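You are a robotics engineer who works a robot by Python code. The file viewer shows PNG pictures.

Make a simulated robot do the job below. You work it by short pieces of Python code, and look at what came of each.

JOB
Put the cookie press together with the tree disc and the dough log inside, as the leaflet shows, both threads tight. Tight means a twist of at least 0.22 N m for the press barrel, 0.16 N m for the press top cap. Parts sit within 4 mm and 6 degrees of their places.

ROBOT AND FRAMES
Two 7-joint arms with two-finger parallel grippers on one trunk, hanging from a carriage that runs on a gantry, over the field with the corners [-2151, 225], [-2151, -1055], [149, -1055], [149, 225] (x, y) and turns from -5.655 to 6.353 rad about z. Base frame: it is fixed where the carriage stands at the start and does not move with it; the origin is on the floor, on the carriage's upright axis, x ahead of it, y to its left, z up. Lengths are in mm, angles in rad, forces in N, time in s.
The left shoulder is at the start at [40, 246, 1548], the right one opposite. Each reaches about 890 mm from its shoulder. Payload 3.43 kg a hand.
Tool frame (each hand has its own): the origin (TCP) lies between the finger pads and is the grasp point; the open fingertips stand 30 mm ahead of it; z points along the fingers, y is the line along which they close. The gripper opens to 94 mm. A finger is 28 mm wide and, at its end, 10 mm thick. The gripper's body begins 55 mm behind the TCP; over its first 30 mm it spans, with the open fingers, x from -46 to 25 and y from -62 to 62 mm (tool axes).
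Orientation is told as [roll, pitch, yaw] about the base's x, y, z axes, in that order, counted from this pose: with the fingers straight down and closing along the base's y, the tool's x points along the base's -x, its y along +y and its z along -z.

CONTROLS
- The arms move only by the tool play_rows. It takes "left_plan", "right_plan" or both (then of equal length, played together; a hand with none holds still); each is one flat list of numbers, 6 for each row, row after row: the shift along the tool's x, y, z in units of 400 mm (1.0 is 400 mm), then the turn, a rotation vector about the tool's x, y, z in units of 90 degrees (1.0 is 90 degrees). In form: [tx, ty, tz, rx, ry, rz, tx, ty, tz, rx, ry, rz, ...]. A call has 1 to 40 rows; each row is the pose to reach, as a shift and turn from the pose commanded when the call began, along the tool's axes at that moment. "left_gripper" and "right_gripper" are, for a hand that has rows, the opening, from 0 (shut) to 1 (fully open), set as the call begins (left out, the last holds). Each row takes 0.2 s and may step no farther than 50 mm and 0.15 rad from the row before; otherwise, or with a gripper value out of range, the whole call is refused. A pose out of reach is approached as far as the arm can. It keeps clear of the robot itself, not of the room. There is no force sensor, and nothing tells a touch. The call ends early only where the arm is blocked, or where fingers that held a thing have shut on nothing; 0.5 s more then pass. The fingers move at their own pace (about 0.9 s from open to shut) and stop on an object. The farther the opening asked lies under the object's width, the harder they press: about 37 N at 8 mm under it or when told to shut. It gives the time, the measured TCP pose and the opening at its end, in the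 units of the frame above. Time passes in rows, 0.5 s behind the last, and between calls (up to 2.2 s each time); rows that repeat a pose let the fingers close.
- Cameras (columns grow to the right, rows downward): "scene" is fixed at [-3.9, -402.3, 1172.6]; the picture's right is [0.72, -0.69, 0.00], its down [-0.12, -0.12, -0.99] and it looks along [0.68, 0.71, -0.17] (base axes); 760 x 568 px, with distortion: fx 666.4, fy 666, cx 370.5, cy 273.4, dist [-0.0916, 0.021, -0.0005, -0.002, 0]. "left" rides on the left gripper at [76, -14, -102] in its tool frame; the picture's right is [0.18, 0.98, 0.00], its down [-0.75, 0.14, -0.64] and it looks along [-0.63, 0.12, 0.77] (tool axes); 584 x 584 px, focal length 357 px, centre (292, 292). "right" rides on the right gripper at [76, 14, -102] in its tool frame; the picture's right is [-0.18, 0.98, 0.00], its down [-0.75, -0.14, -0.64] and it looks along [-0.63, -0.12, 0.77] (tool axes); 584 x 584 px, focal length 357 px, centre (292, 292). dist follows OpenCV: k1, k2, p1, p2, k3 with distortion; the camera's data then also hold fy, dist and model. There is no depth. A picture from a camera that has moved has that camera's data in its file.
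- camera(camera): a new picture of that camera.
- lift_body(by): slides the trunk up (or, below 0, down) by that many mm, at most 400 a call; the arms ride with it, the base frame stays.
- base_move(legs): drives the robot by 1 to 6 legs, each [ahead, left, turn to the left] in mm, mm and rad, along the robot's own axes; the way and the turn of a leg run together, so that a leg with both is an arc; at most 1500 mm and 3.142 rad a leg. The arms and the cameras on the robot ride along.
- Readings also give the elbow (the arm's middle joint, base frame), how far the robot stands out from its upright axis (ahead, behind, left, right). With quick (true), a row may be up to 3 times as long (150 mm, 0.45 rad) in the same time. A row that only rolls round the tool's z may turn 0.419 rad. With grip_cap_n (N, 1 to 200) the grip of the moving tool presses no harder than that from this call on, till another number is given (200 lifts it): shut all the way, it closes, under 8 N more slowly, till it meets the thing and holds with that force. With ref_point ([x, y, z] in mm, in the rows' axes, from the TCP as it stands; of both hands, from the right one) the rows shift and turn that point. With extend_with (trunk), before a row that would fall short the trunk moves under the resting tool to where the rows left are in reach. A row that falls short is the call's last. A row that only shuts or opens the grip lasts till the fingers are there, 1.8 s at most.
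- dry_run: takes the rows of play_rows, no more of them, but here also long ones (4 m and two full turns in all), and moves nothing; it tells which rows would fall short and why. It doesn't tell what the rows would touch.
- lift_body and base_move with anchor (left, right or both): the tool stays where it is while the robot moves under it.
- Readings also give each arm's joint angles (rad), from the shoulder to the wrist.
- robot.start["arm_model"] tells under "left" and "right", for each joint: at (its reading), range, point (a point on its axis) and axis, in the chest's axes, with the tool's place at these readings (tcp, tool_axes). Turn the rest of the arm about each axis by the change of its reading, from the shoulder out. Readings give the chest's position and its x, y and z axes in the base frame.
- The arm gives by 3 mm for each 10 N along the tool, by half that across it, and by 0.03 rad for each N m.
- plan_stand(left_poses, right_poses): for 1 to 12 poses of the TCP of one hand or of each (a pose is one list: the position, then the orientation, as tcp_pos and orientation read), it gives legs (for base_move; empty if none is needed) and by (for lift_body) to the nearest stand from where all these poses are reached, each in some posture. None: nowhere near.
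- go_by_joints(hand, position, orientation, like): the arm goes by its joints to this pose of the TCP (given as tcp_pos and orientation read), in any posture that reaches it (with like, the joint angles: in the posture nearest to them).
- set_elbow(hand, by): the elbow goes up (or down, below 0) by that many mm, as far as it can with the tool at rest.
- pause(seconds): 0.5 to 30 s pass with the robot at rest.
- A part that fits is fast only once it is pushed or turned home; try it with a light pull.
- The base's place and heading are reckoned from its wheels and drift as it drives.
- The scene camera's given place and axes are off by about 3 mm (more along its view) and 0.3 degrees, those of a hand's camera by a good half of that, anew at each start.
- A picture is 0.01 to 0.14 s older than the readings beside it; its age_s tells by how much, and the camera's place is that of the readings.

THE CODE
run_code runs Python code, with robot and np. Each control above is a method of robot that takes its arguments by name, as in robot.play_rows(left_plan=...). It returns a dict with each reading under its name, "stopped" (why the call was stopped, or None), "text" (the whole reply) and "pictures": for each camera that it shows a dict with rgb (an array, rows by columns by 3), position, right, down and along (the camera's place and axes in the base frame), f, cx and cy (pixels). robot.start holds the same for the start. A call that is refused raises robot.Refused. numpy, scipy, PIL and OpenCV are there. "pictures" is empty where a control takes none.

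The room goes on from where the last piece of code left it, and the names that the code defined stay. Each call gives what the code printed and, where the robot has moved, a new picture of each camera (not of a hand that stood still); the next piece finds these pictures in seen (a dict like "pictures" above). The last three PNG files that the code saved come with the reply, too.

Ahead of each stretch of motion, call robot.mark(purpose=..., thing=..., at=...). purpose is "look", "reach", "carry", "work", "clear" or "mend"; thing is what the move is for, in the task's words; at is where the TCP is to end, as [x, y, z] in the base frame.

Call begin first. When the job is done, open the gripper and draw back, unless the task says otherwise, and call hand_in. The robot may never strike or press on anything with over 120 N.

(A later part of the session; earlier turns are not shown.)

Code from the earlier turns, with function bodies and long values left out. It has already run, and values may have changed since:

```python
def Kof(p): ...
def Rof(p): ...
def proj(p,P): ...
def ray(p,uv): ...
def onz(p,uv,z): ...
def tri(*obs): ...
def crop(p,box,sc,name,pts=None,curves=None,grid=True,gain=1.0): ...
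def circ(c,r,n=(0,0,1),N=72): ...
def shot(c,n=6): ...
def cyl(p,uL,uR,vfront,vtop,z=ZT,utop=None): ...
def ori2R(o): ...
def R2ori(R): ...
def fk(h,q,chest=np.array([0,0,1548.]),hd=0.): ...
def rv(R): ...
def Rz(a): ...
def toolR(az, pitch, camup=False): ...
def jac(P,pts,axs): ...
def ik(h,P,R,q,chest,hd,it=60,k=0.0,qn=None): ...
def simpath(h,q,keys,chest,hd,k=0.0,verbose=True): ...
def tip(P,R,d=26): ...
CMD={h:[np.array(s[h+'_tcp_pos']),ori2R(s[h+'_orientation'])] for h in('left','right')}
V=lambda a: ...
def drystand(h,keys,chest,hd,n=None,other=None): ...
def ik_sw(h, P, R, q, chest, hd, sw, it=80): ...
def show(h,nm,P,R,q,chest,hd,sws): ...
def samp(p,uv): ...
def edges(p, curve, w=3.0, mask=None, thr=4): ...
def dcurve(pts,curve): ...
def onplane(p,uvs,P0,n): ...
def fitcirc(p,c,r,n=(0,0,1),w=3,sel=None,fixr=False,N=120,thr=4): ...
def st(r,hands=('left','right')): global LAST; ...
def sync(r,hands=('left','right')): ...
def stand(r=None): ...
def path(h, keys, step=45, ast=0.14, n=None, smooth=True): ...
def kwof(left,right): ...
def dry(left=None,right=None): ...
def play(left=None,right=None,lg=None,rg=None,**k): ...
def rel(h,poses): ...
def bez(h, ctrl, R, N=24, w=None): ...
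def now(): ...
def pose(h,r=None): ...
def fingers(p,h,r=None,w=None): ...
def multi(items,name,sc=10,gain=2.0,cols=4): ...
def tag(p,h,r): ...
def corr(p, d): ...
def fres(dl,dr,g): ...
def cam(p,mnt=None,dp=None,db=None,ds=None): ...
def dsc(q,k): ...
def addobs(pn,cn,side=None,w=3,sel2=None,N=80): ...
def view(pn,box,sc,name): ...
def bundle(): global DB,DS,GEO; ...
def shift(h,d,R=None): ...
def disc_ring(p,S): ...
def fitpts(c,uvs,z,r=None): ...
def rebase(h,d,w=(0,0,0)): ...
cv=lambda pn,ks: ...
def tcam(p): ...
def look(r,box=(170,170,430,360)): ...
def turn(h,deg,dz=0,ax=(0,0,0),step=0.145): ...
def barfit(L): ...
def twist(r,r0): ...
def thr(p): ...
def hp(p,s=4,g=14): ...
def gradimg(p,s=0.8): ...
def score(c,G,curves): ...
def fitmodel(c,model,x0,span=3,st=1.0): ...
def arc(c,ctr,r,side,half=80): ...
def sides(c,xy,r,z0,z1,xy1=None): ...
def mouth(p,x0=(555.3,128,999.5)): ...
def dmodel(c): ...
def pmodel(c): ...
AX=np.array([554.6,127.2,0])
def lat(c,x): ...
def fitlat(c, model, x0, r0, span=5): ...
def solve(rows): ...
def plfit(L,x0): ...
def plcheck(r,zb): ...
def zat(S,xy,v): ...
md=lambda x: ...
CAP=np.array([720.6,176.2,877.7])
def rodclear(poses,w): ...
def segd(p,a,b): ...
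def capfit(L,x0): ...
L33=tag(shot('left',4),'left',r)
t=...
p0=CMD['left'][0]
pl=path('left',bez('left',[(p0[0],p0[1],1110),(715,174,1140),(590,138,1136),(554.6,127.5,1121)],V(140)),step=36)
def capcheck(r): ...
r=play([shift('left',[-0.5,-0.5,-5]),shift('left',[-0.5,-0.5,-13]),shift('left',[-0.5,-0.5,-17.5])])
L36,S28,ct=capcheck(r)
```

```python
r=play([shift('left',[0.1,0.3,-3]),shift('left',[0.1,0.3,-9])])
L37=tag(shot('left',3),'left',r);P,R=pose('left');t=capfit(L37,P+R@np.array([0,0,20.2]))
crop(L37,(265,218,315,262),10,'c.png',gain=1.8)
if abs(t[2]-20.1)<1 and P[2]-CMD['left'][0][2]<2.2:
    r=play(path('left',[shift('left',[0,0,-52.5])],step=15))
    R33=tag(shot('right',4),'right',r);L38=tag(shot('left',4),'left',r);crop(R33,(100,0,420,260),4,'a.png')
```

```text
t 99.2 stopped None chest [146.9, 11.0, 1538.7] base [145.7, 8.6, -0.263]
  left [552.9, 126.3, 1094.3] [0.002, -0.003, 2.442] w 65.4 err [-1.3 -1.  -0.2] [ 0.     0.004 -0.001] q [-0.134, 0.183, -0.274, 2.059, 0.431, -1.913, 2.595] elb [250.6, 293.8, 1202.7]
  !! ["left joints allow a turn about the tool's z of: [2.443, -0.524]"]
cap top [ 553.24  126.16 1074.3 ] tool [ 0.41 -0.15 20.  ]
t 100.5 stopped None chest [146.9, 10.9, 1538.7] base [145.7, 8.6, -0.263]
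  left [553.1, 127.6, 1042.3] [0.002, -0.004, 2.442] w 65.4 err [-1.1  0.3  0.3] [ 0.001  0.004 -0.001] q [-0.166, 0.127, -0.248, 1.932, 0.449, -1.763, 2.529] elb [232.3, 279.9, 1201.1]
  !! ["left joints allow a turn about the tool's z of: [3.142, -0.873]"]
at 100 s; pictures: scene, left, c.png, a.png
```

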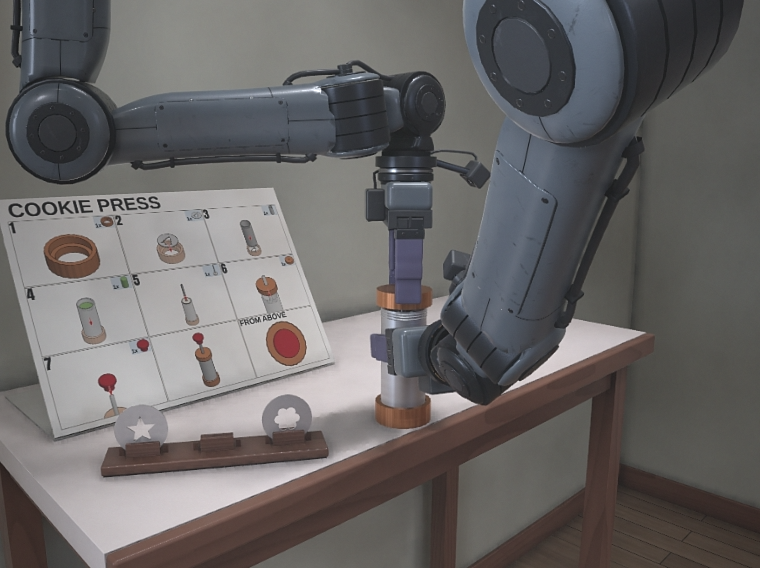

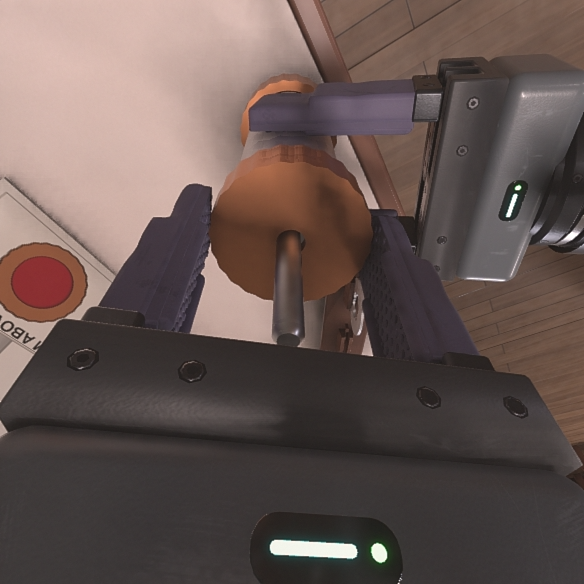

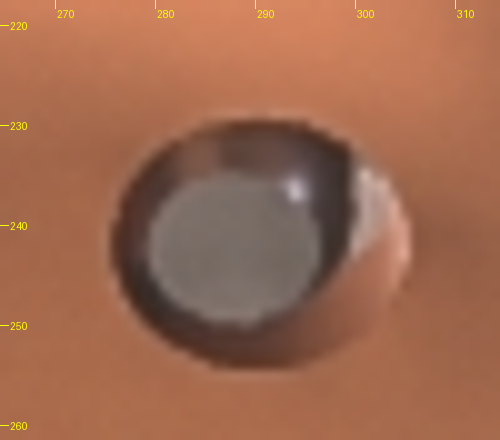

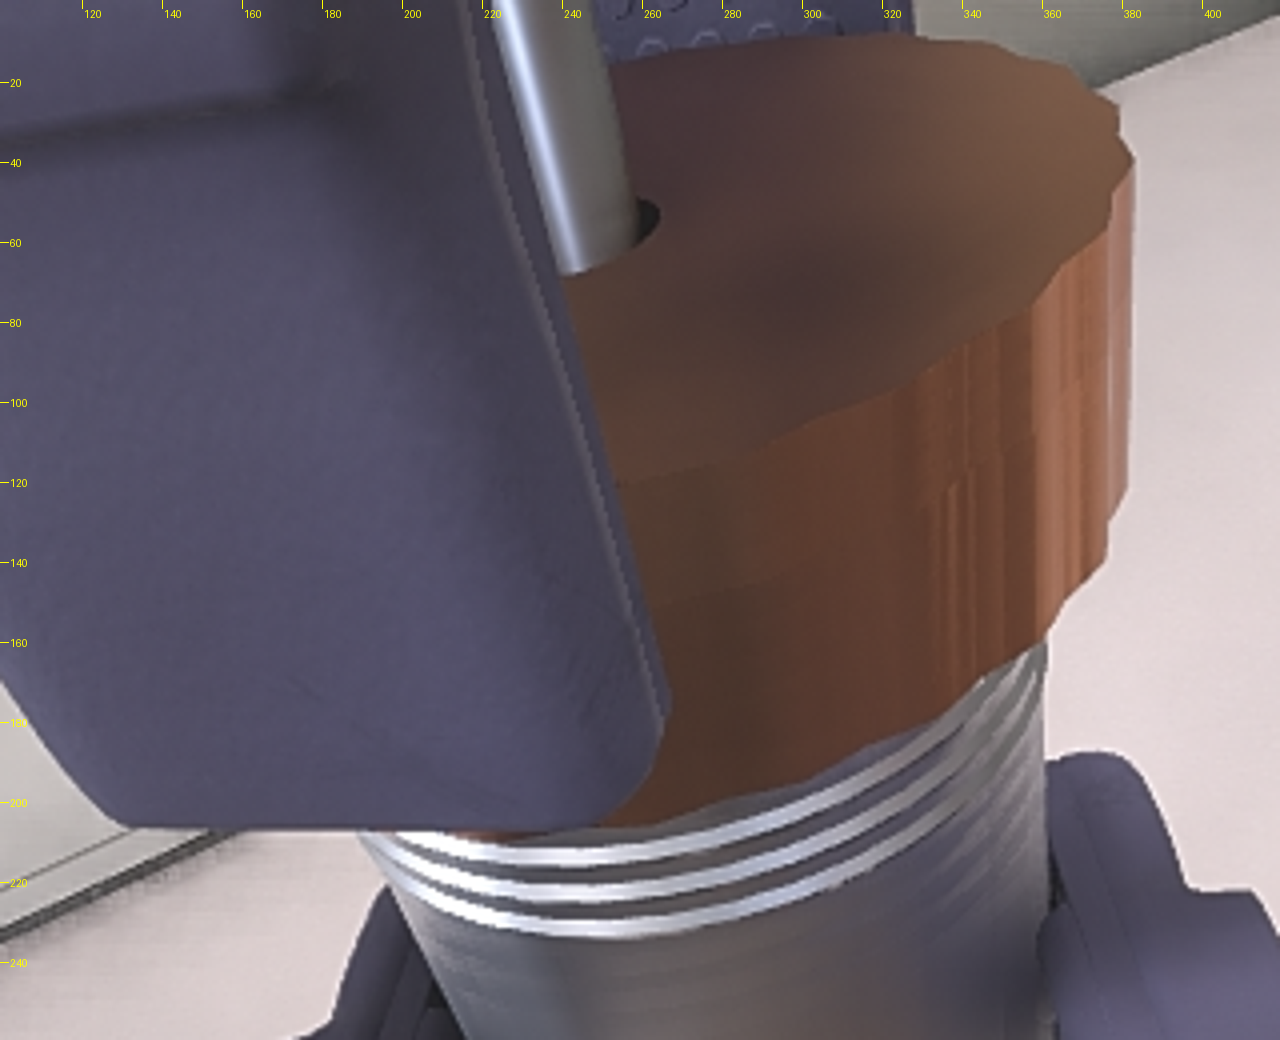

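```python
r=play([shift('left',[0.3,0.3,-4]),shift('left',[0.3,0.3,-8]),shift('left',[0.3,0.3,-10.5]),shift('left',[0.3,0.3,-12.5])])
R34=tag(shot('right',4),'right',r);L39=tag(shot('left',4),'left',r);S29=shot('scene',10);P,R=pose('left');t=capfit(L39,P+R@np.array([0,0,20.2]))
crop(R34,(100,0,420,280),4,'a.png');crop(S29,(360,225,450,335),9,'b.png',gain=1.3)
for d in(360,375,390):dry(turn('left',d,-3,(0.3,0,0),0.25))
```

```text
t 101.4 stopped None chest [145.9, 10.2, 1539.2] base [145.7, 8.6, -0.263]
  left [554.2, 127.8, 1031.3] [0.003, -0.001, 2.444] w 65.5 err [-0.3  0.2  1.8] [-0.002  0.003  0.001] q [-0.171, 0.113, -0.239, 1.906, 0.45, -1.731, 2.515] elb [229.7, 276.8, 1200.9]
  !! ["left joints allow a turn about the tool's z of: [3.491, -1.047]"]
cap top [ 554.45  127.6  1010.51] tool [ 0.34 -0.07 20.79]
dry 26 0 every row is in reach
dry 27 0 left hand would fall short: row 27 (row 27: the arm would meet the robot's body; short by 1.0 mm and 0.122 rad; another posture of the arm reaches the last pose; with extend_with the robot looks for a place from which the rows are in reach)
dry 28 0 left hand would fall short: row 27, 28 (row 27: the arm would meet the robot's body; short by 1.0 mm and 0.122 rad; another posture of the arm reaches the last pose; with extend_with the robot looks for a place from which the rows are in reach)
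at 101 s; pictures: scene, left, a.png, b.png
```

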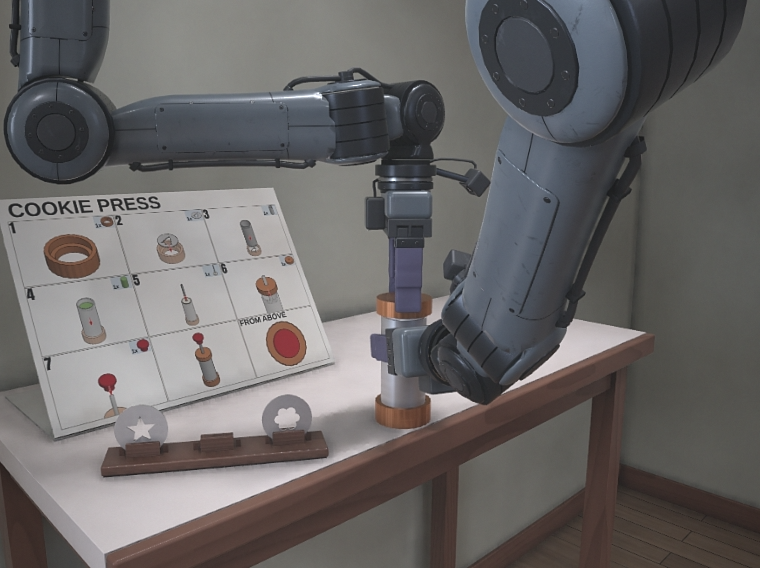

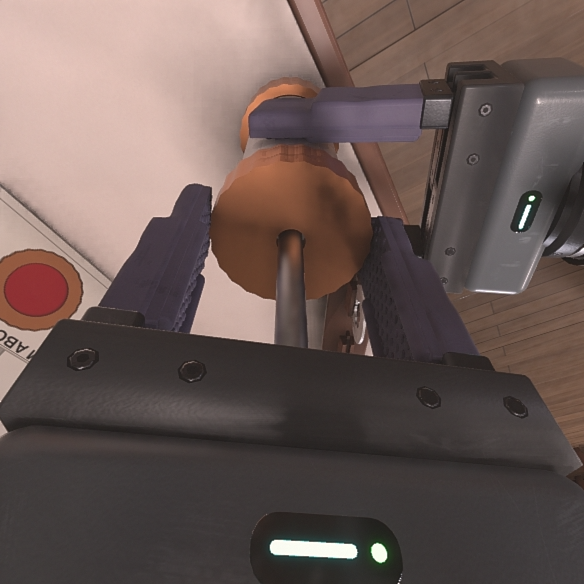

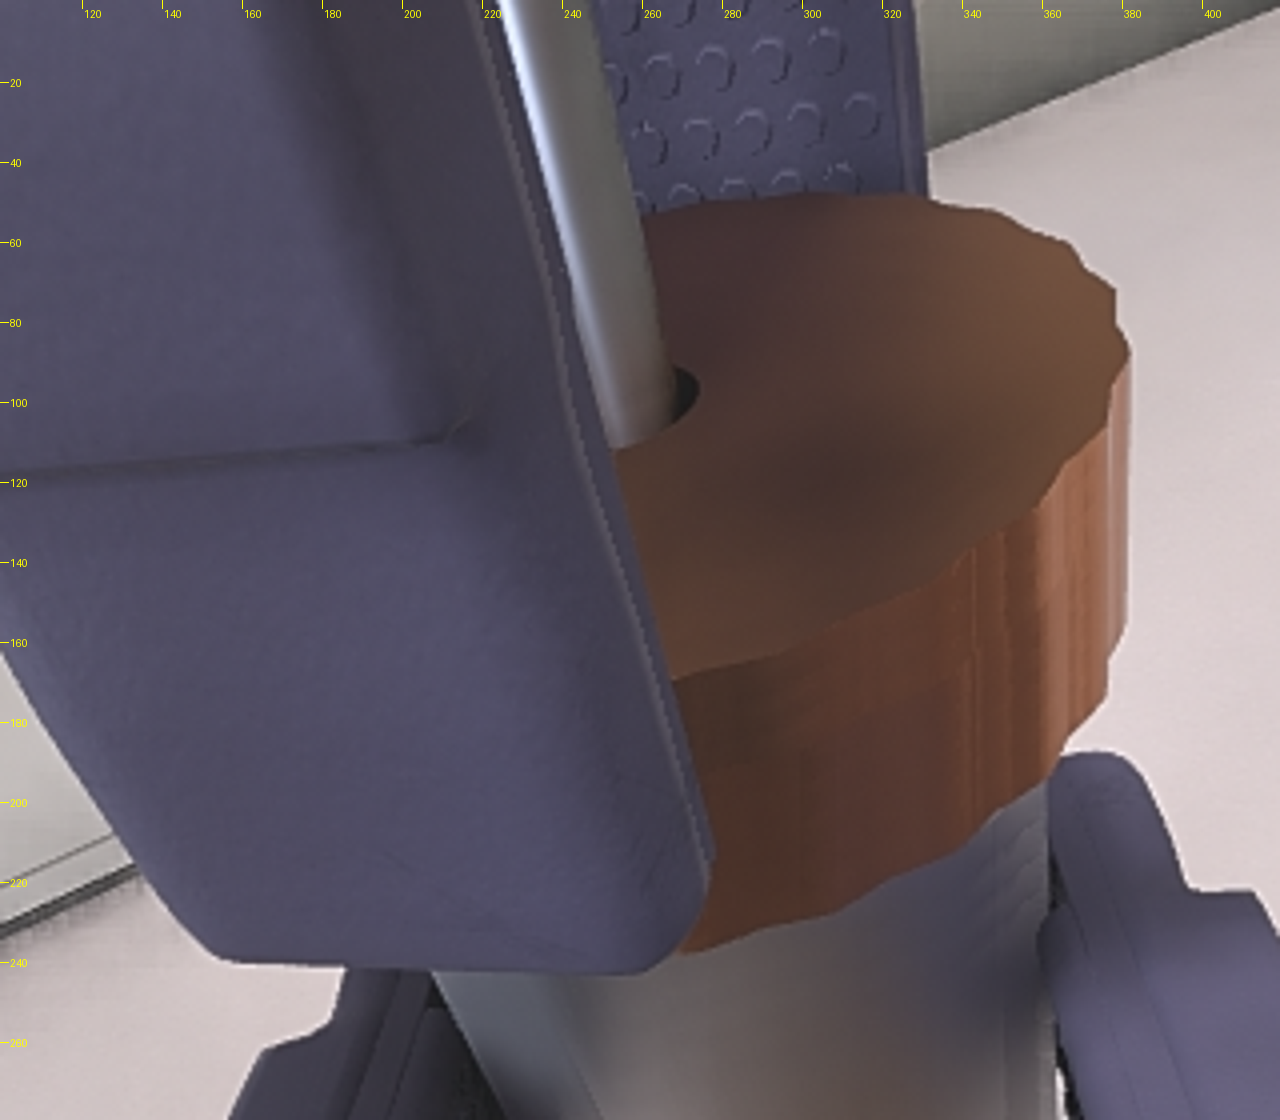

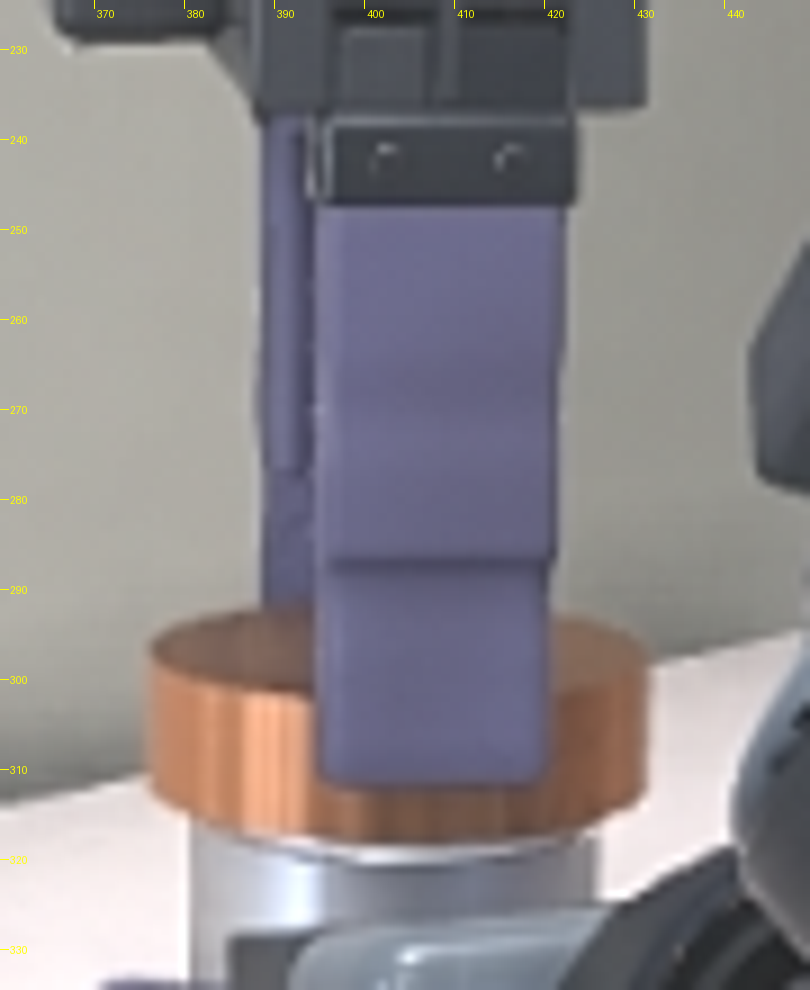

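```python
robot.mark(purpose='work',thing='press top cap',at=[554.3,127.5,1025.])
r0=r
r=play(turn('left',355,-3.2,(0.3,0,0),0.25));twist(r,r0)
R35=tag(shot('right',4),'right',r);L40=tag(shot('left',4),'left',r);S30=shot('scene',10);P,R=pose('left');t=capfit(L40,P+R@np.array([0,0,20.2]))
crop(R35,(100,0,420,280),4,'a.png');crop(S30,(360,225,450,335),9,'b.png',gain=1.3)
```

```text
t 106.8 stopped None chest [146.2, 10.2, 1538.0] base [145.7, 8.6, -0.263]
  left [554.2, 129.4, 1028.3] [0.004, -0.001, 2.53] w 65.4 err [-0.3  1.8  2. ] [-0.003  0.003 -0.001] q [-0.115, -0.209, 0.272, 1.852, -0.983, -1.772, -2.815] elb [225.3, 181.3, 1204.3]
  !! ["left joints allow a turn about the tool's z of: [0.0, -6.283]"]
left turn since [-0.0008  0.0006  0.086 ] [ 0.   1.6 -3. ]
right turn since [-0.0018  0.0009  0.    ] [ 0.4  0.4 -0.1]
cap top [ 554.55  129.26 1007.94] tool [ 0.39 -0.16 20.36]
at 107 s; pictures: scene, left, a.png, b.png
```

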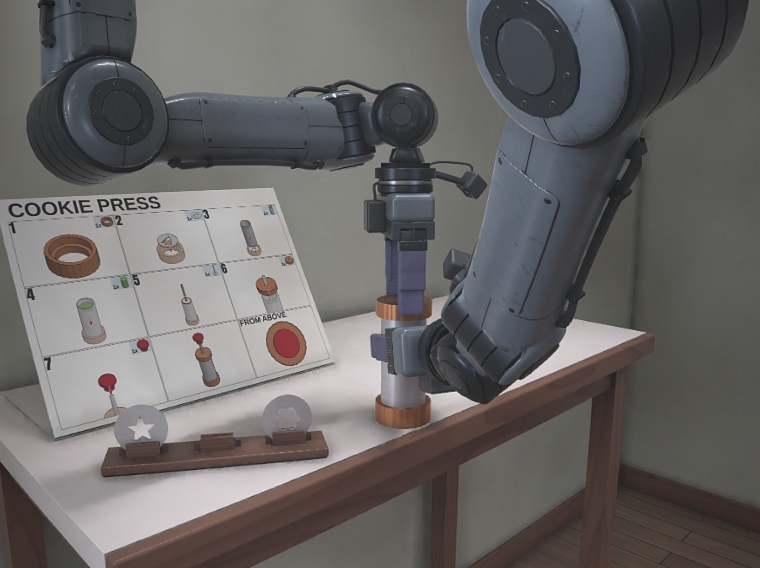

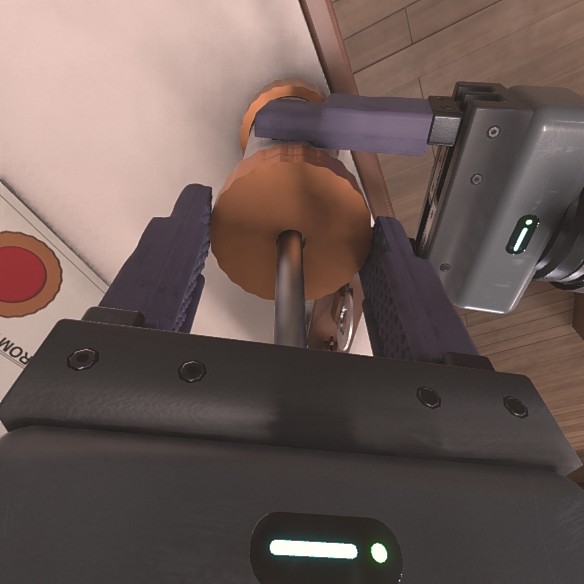

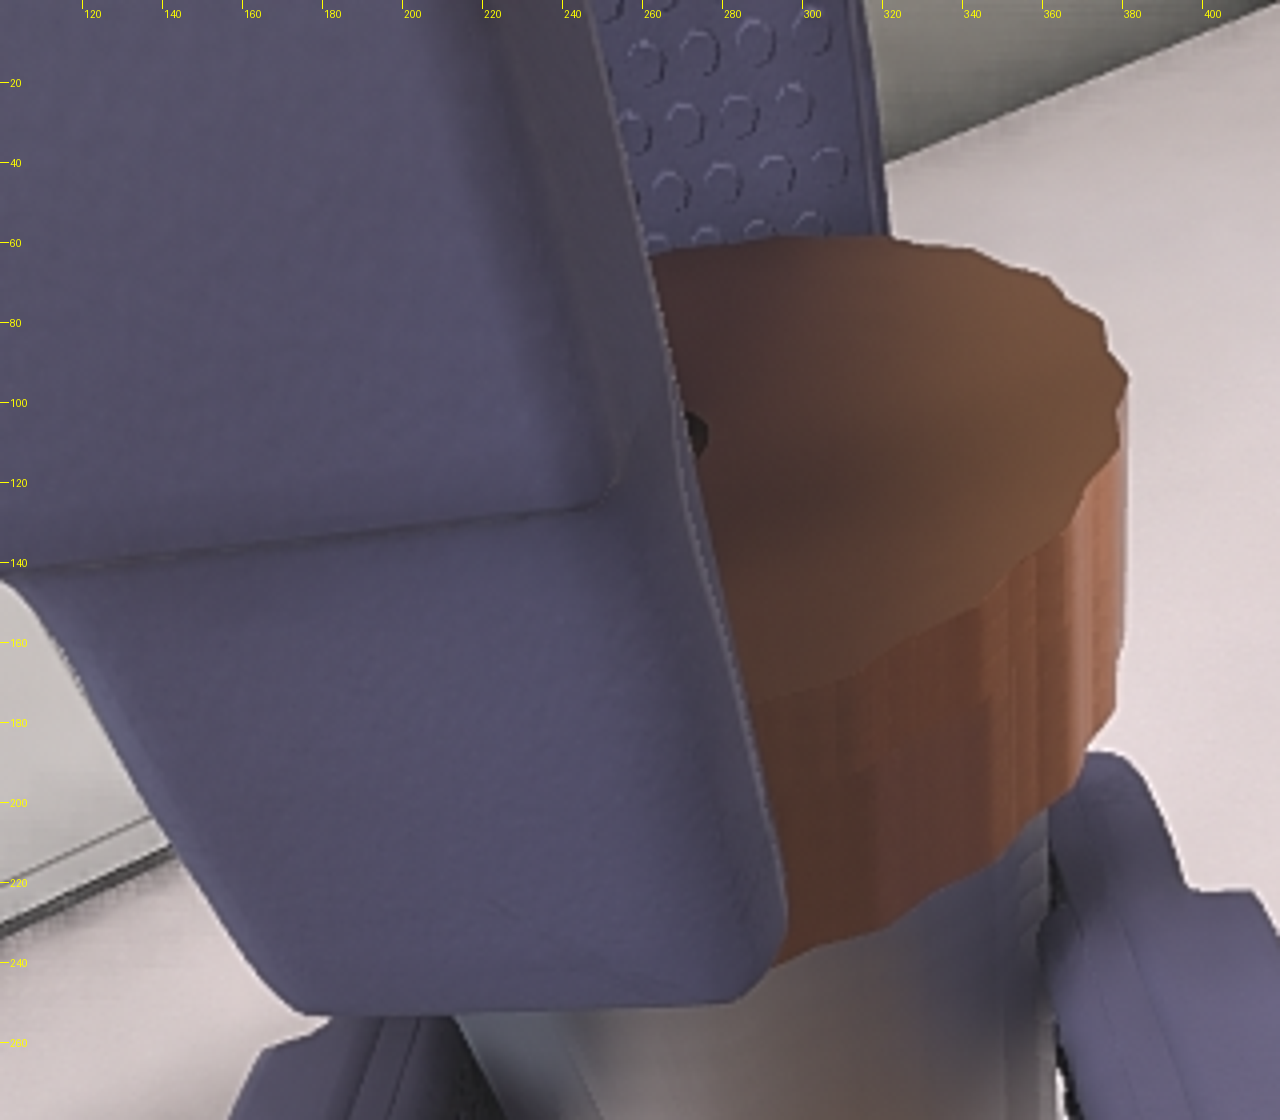

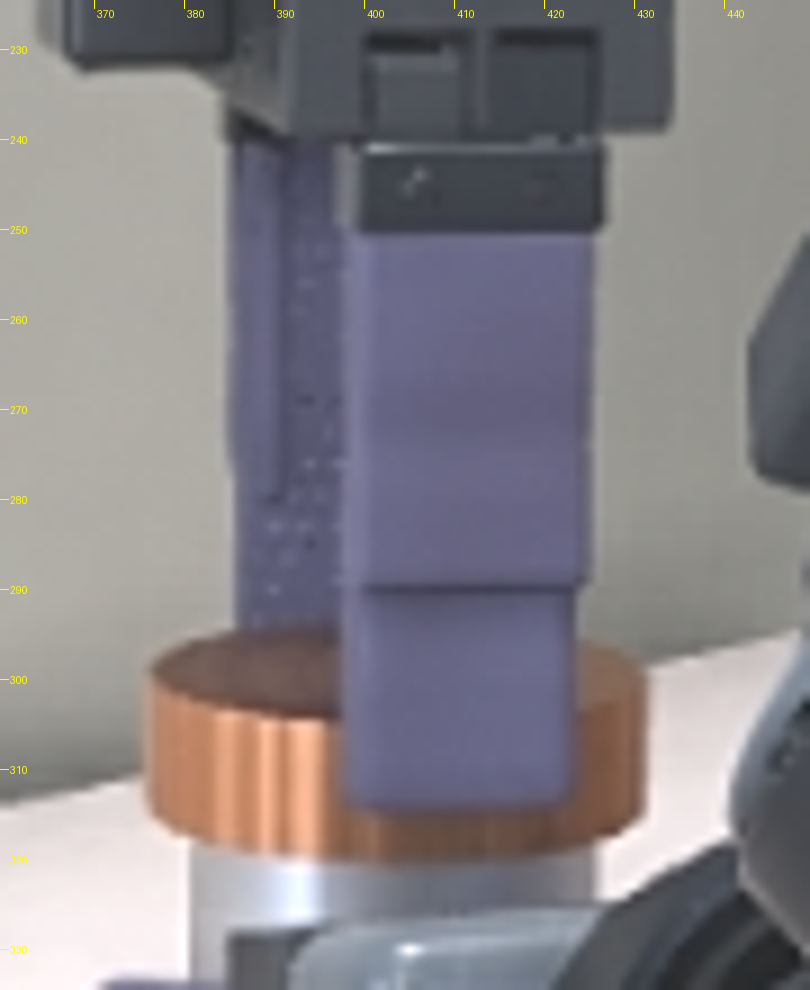

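```python
r=play([shift('left',[0,0,2.4])],lg=77)
for d in(398,385,370):
    pl=turn('left',-d,0,step=0.39)
    if dry(pl):break
r=play(pl)
L41=tag(shot('left',4),'left',r);P,R=pose('left');t=capfit(L41,P+R@np.array([0,0,20.8]))
for d in(398,390,380):dry(turn('left',d,-3,step=0.25))
```

```text
t 107.6 stopped None chest [146.1, 10.2, 1538.0] base [145.7, 8.6, -0.263]
  left [553.6, 128.3, 1028.8] [0.004, -0.001, 2.53] w 76.7 err [-0.9  0.7  0.1] [-0.003  0.003 -0.001] q [-0.119, -0.211, 0.274, 1.855, -0.983, -1.773, -2.817] elb [221.8, 180.3, 1203.1]
  !! ["left joints allow a turn about the tool's z of: [0.0, -6.283]"]
dry 18 0 every row is in reach
t 111.7 stopped None chest [146.2, 10.2, 1538.1] base [145.7, 8.6, -0.263]
  left [554.3, 128.5, 1028.6] [0.0, 0.002, -3.091] w 76.7 err [-0.2  0.9 -0.1] [ 0.    -0.002 -0.002] q [-0.026, 0.271, -0.529, 1.82, 1.199, -1.805, 2.815] elb [284.7, 305.3, 1203.0]
  !! ["left joints allow a turn about the tool's z of: [5.76, -0.175]"]
cap top [ 554.58  128.39 1008.83] tool [ 0.23  0.13 19.77]
dry 28 0 every row is in reach
dry 28 0 every row is in reach
dry 27 0 every row is in reach
at 112 s; pictures: scene, left
```

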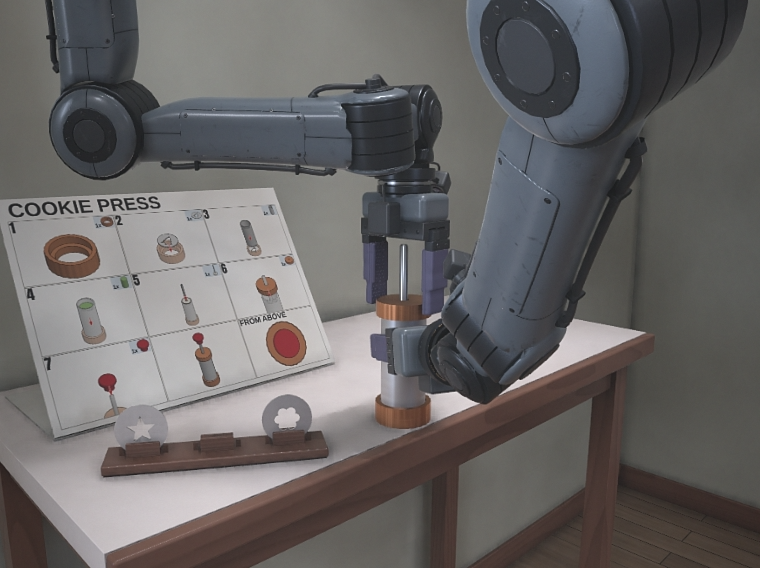

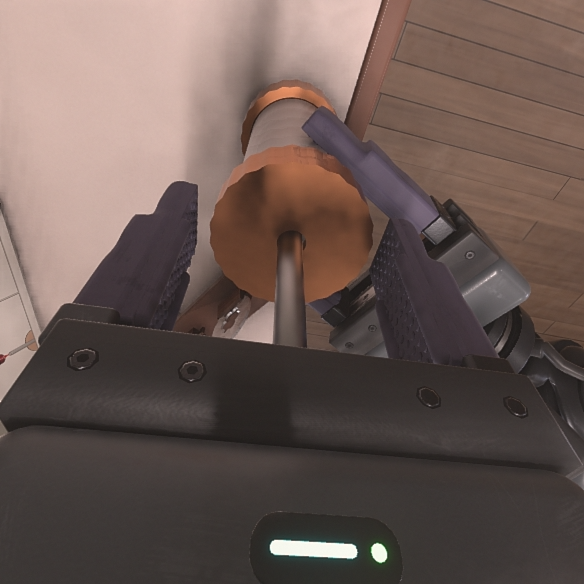

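```python
r0=play([shift('left',[0,0,1.2])],lg=0,grip_cap_n=16)
L42=tag(shot('left',4),'left',r0);L42=tag(shot('left',4),'left',r0)
r=play(turn('left',358,-3.2,step=0.25));twist(r,r0)
R36=tag(shot('right',4),'right',r);L43=tag(shot('left',4),'left',r);S31=shot('scene',10);P,R=pose('left');t=capfit(L43,P+R@np.array([0,0,20.2]))
multi([(L42,(200,135,385,310)),(L43,(200,135,385,310))],'a.png',sc=4,gain=1.3);crop(S31,(360,225,450,335),9,'b.png',gain=1.3)
```

```text
t 112.8 stopped None chest [146.1, 10.1, 1538.1] base [145.7, 8.6, -0.263]
  left [554.5, 129.0, 1028.8] [-0.002, 0.003, -3.091] w 65.3 err [ 0.   1.4 -1.1] [ 0.002 -0.003 -0.002] q [-0.024, 0.276, -0.532, 1.824, 1.199, -1.808, 2.819] elb [288.4, 309.4, 1206.2]
  !! ["left joints allow a turn about the tool's z of: [5.76, -0.175]"]
t 118.2 stopped None chest [146.8, 9.3, 1537.4] base [145.7, 8.6, -0.263]
  left [552.2, 129.1, 1026.3] [0.001, 0.006, -3.051] w 64.9 err [-2.3  1.5 -0.4] [-0.    -0.006  0.003] q [-0.113, -0.206, 0.281, 1.841, -1.04, -1.763, -2.065] elb [227.1, 180.3, 1205.0]
  !! ["left joints allow a turn about the tool's z of: [0.0, -6.283]"]
left turn since [-0.0028 -0.0032  0.04  ] [-2.3  0.1 -2.5]
right turn since [ 0.002  -0.0077 -0.0063] [-0.4  1.   1.3]
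cap top [ 552.25  129.19 1005.14] tool [-0.07 -0.1  21.16]
at 118 s; pictures: scene, left, a.png, b.png
```

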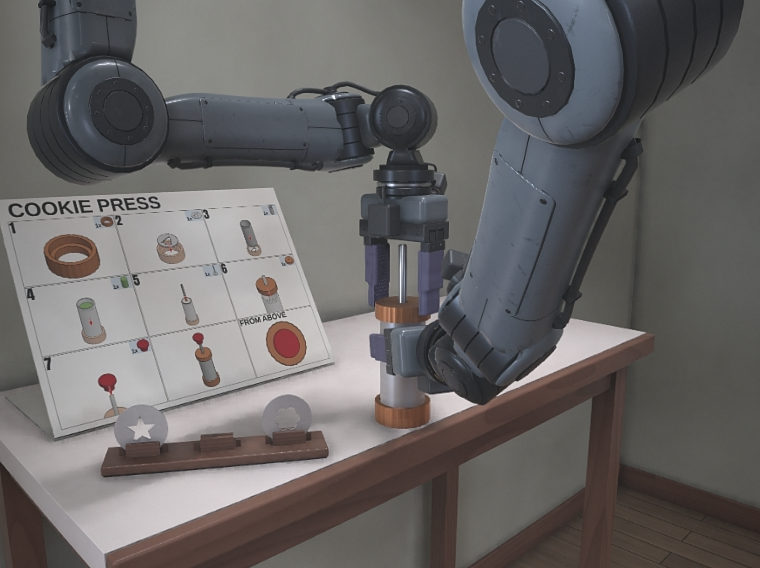

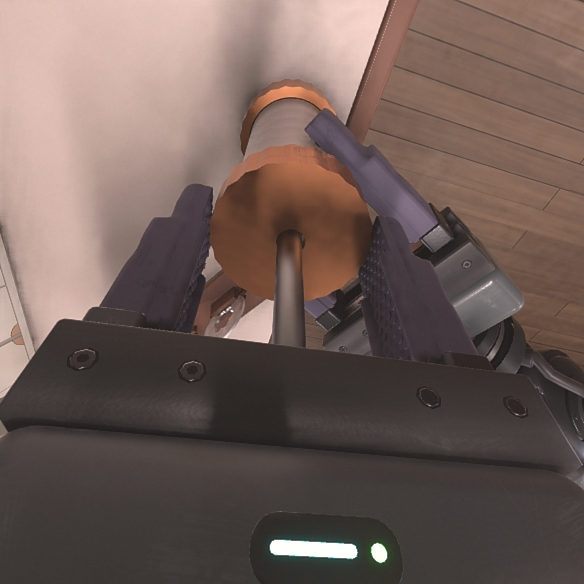

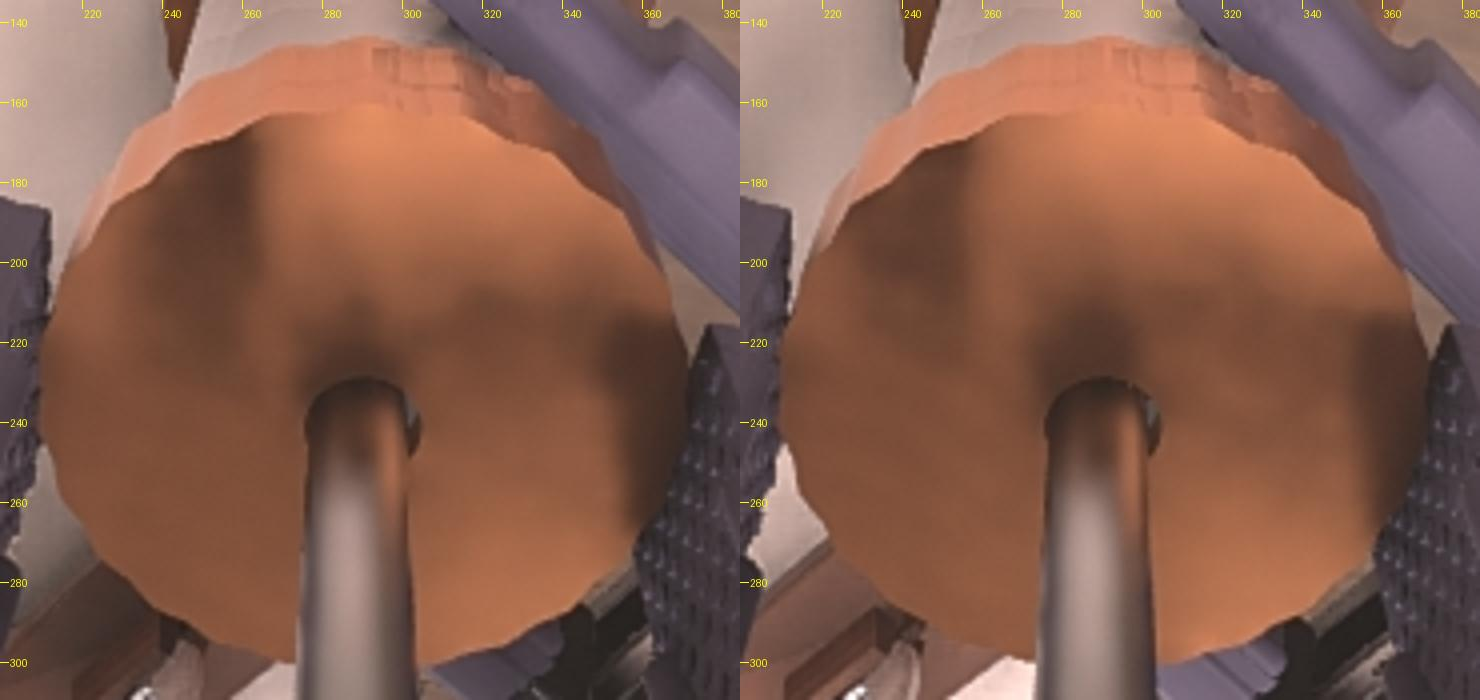

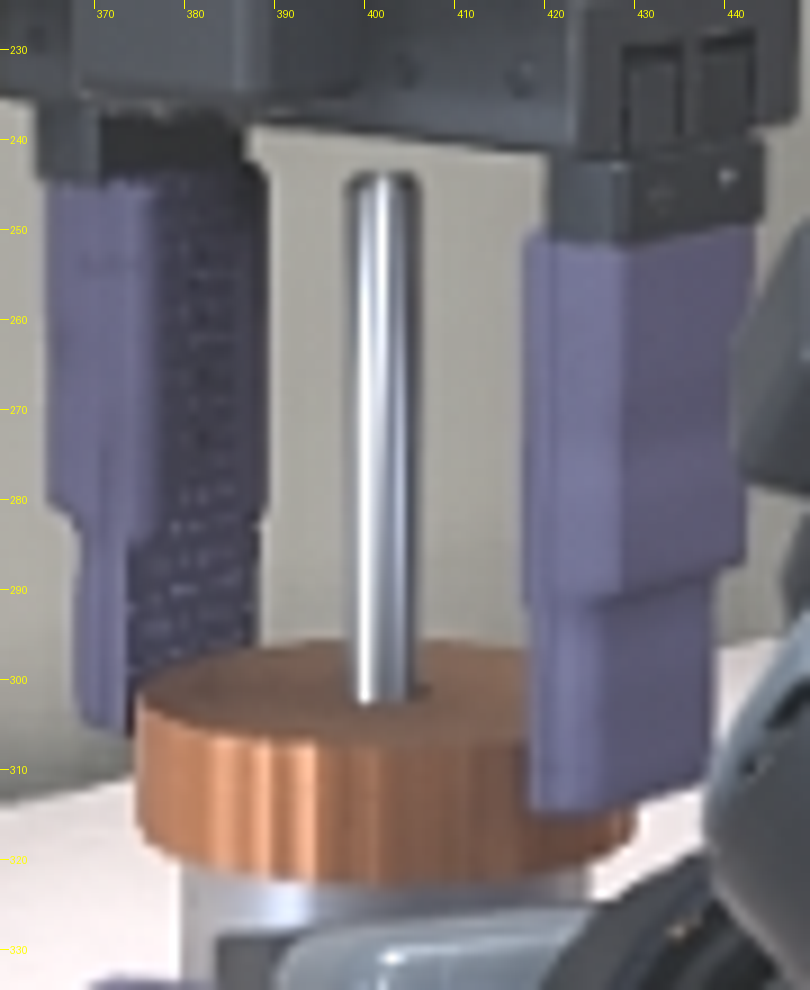

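```python
r1=r
pl=turn('left',22,-0.3,step=0.1)
if dry(pl):
    r=play(pl);twist(r,r0)
    R37=tag(shot('right',4),'right',r);L44=tag(shot('left',4),'left',r);S32=shot('scene',10);P,R=pose('left');t=capfit(L44,P+R@np.array([0,0,20.2]))
    multi([(L43,(200,70,385,310)),(L44,(200,70,385,310))],'a.png',sc=4,gain=1.3);multi([(S_,(360,285,445,435)) for S_ in(S30,S31,S32)],'b.png',sc=6,gain=1.3)
    multi([(p,(240,40,400,260)) for p in(R35,R36,R37)],'c.png',sc=3,gain=1.3)
```

```text
dry 4 0 every row is in reach
t 119.4 stopped None chest [145.5, 10.1, 1537.7] base [145.7, 8.6, -0.263]
  left [552.4, 129.0, 1024.9] [0.003, 0.003, 2.851] w 65.5 err [-2.1  1.4 -1.5] [-0.004 -0.002  0.006] q [-0.119, -0.204, 0.274, 1.848, -1.007, -1.761, -2.473] elb [221.9, 182.8, 1200.9]
  !! ["left joints allow a turn about the tool's z of: [0.0, -6.283]"]
left turn since [-0.005   0.0006 -0.3412] [-2.1  0.  -3.9]
right turn since [ 0.0021 -0.0003 -0.0111] [-0.4  0.9  2.4]
cap top [ 554.52  128.51 1003.76] tool [ 2.11 -0.2  21.14]
at 119 s; pictures: scene, left, a.png, b.png, c.png
```

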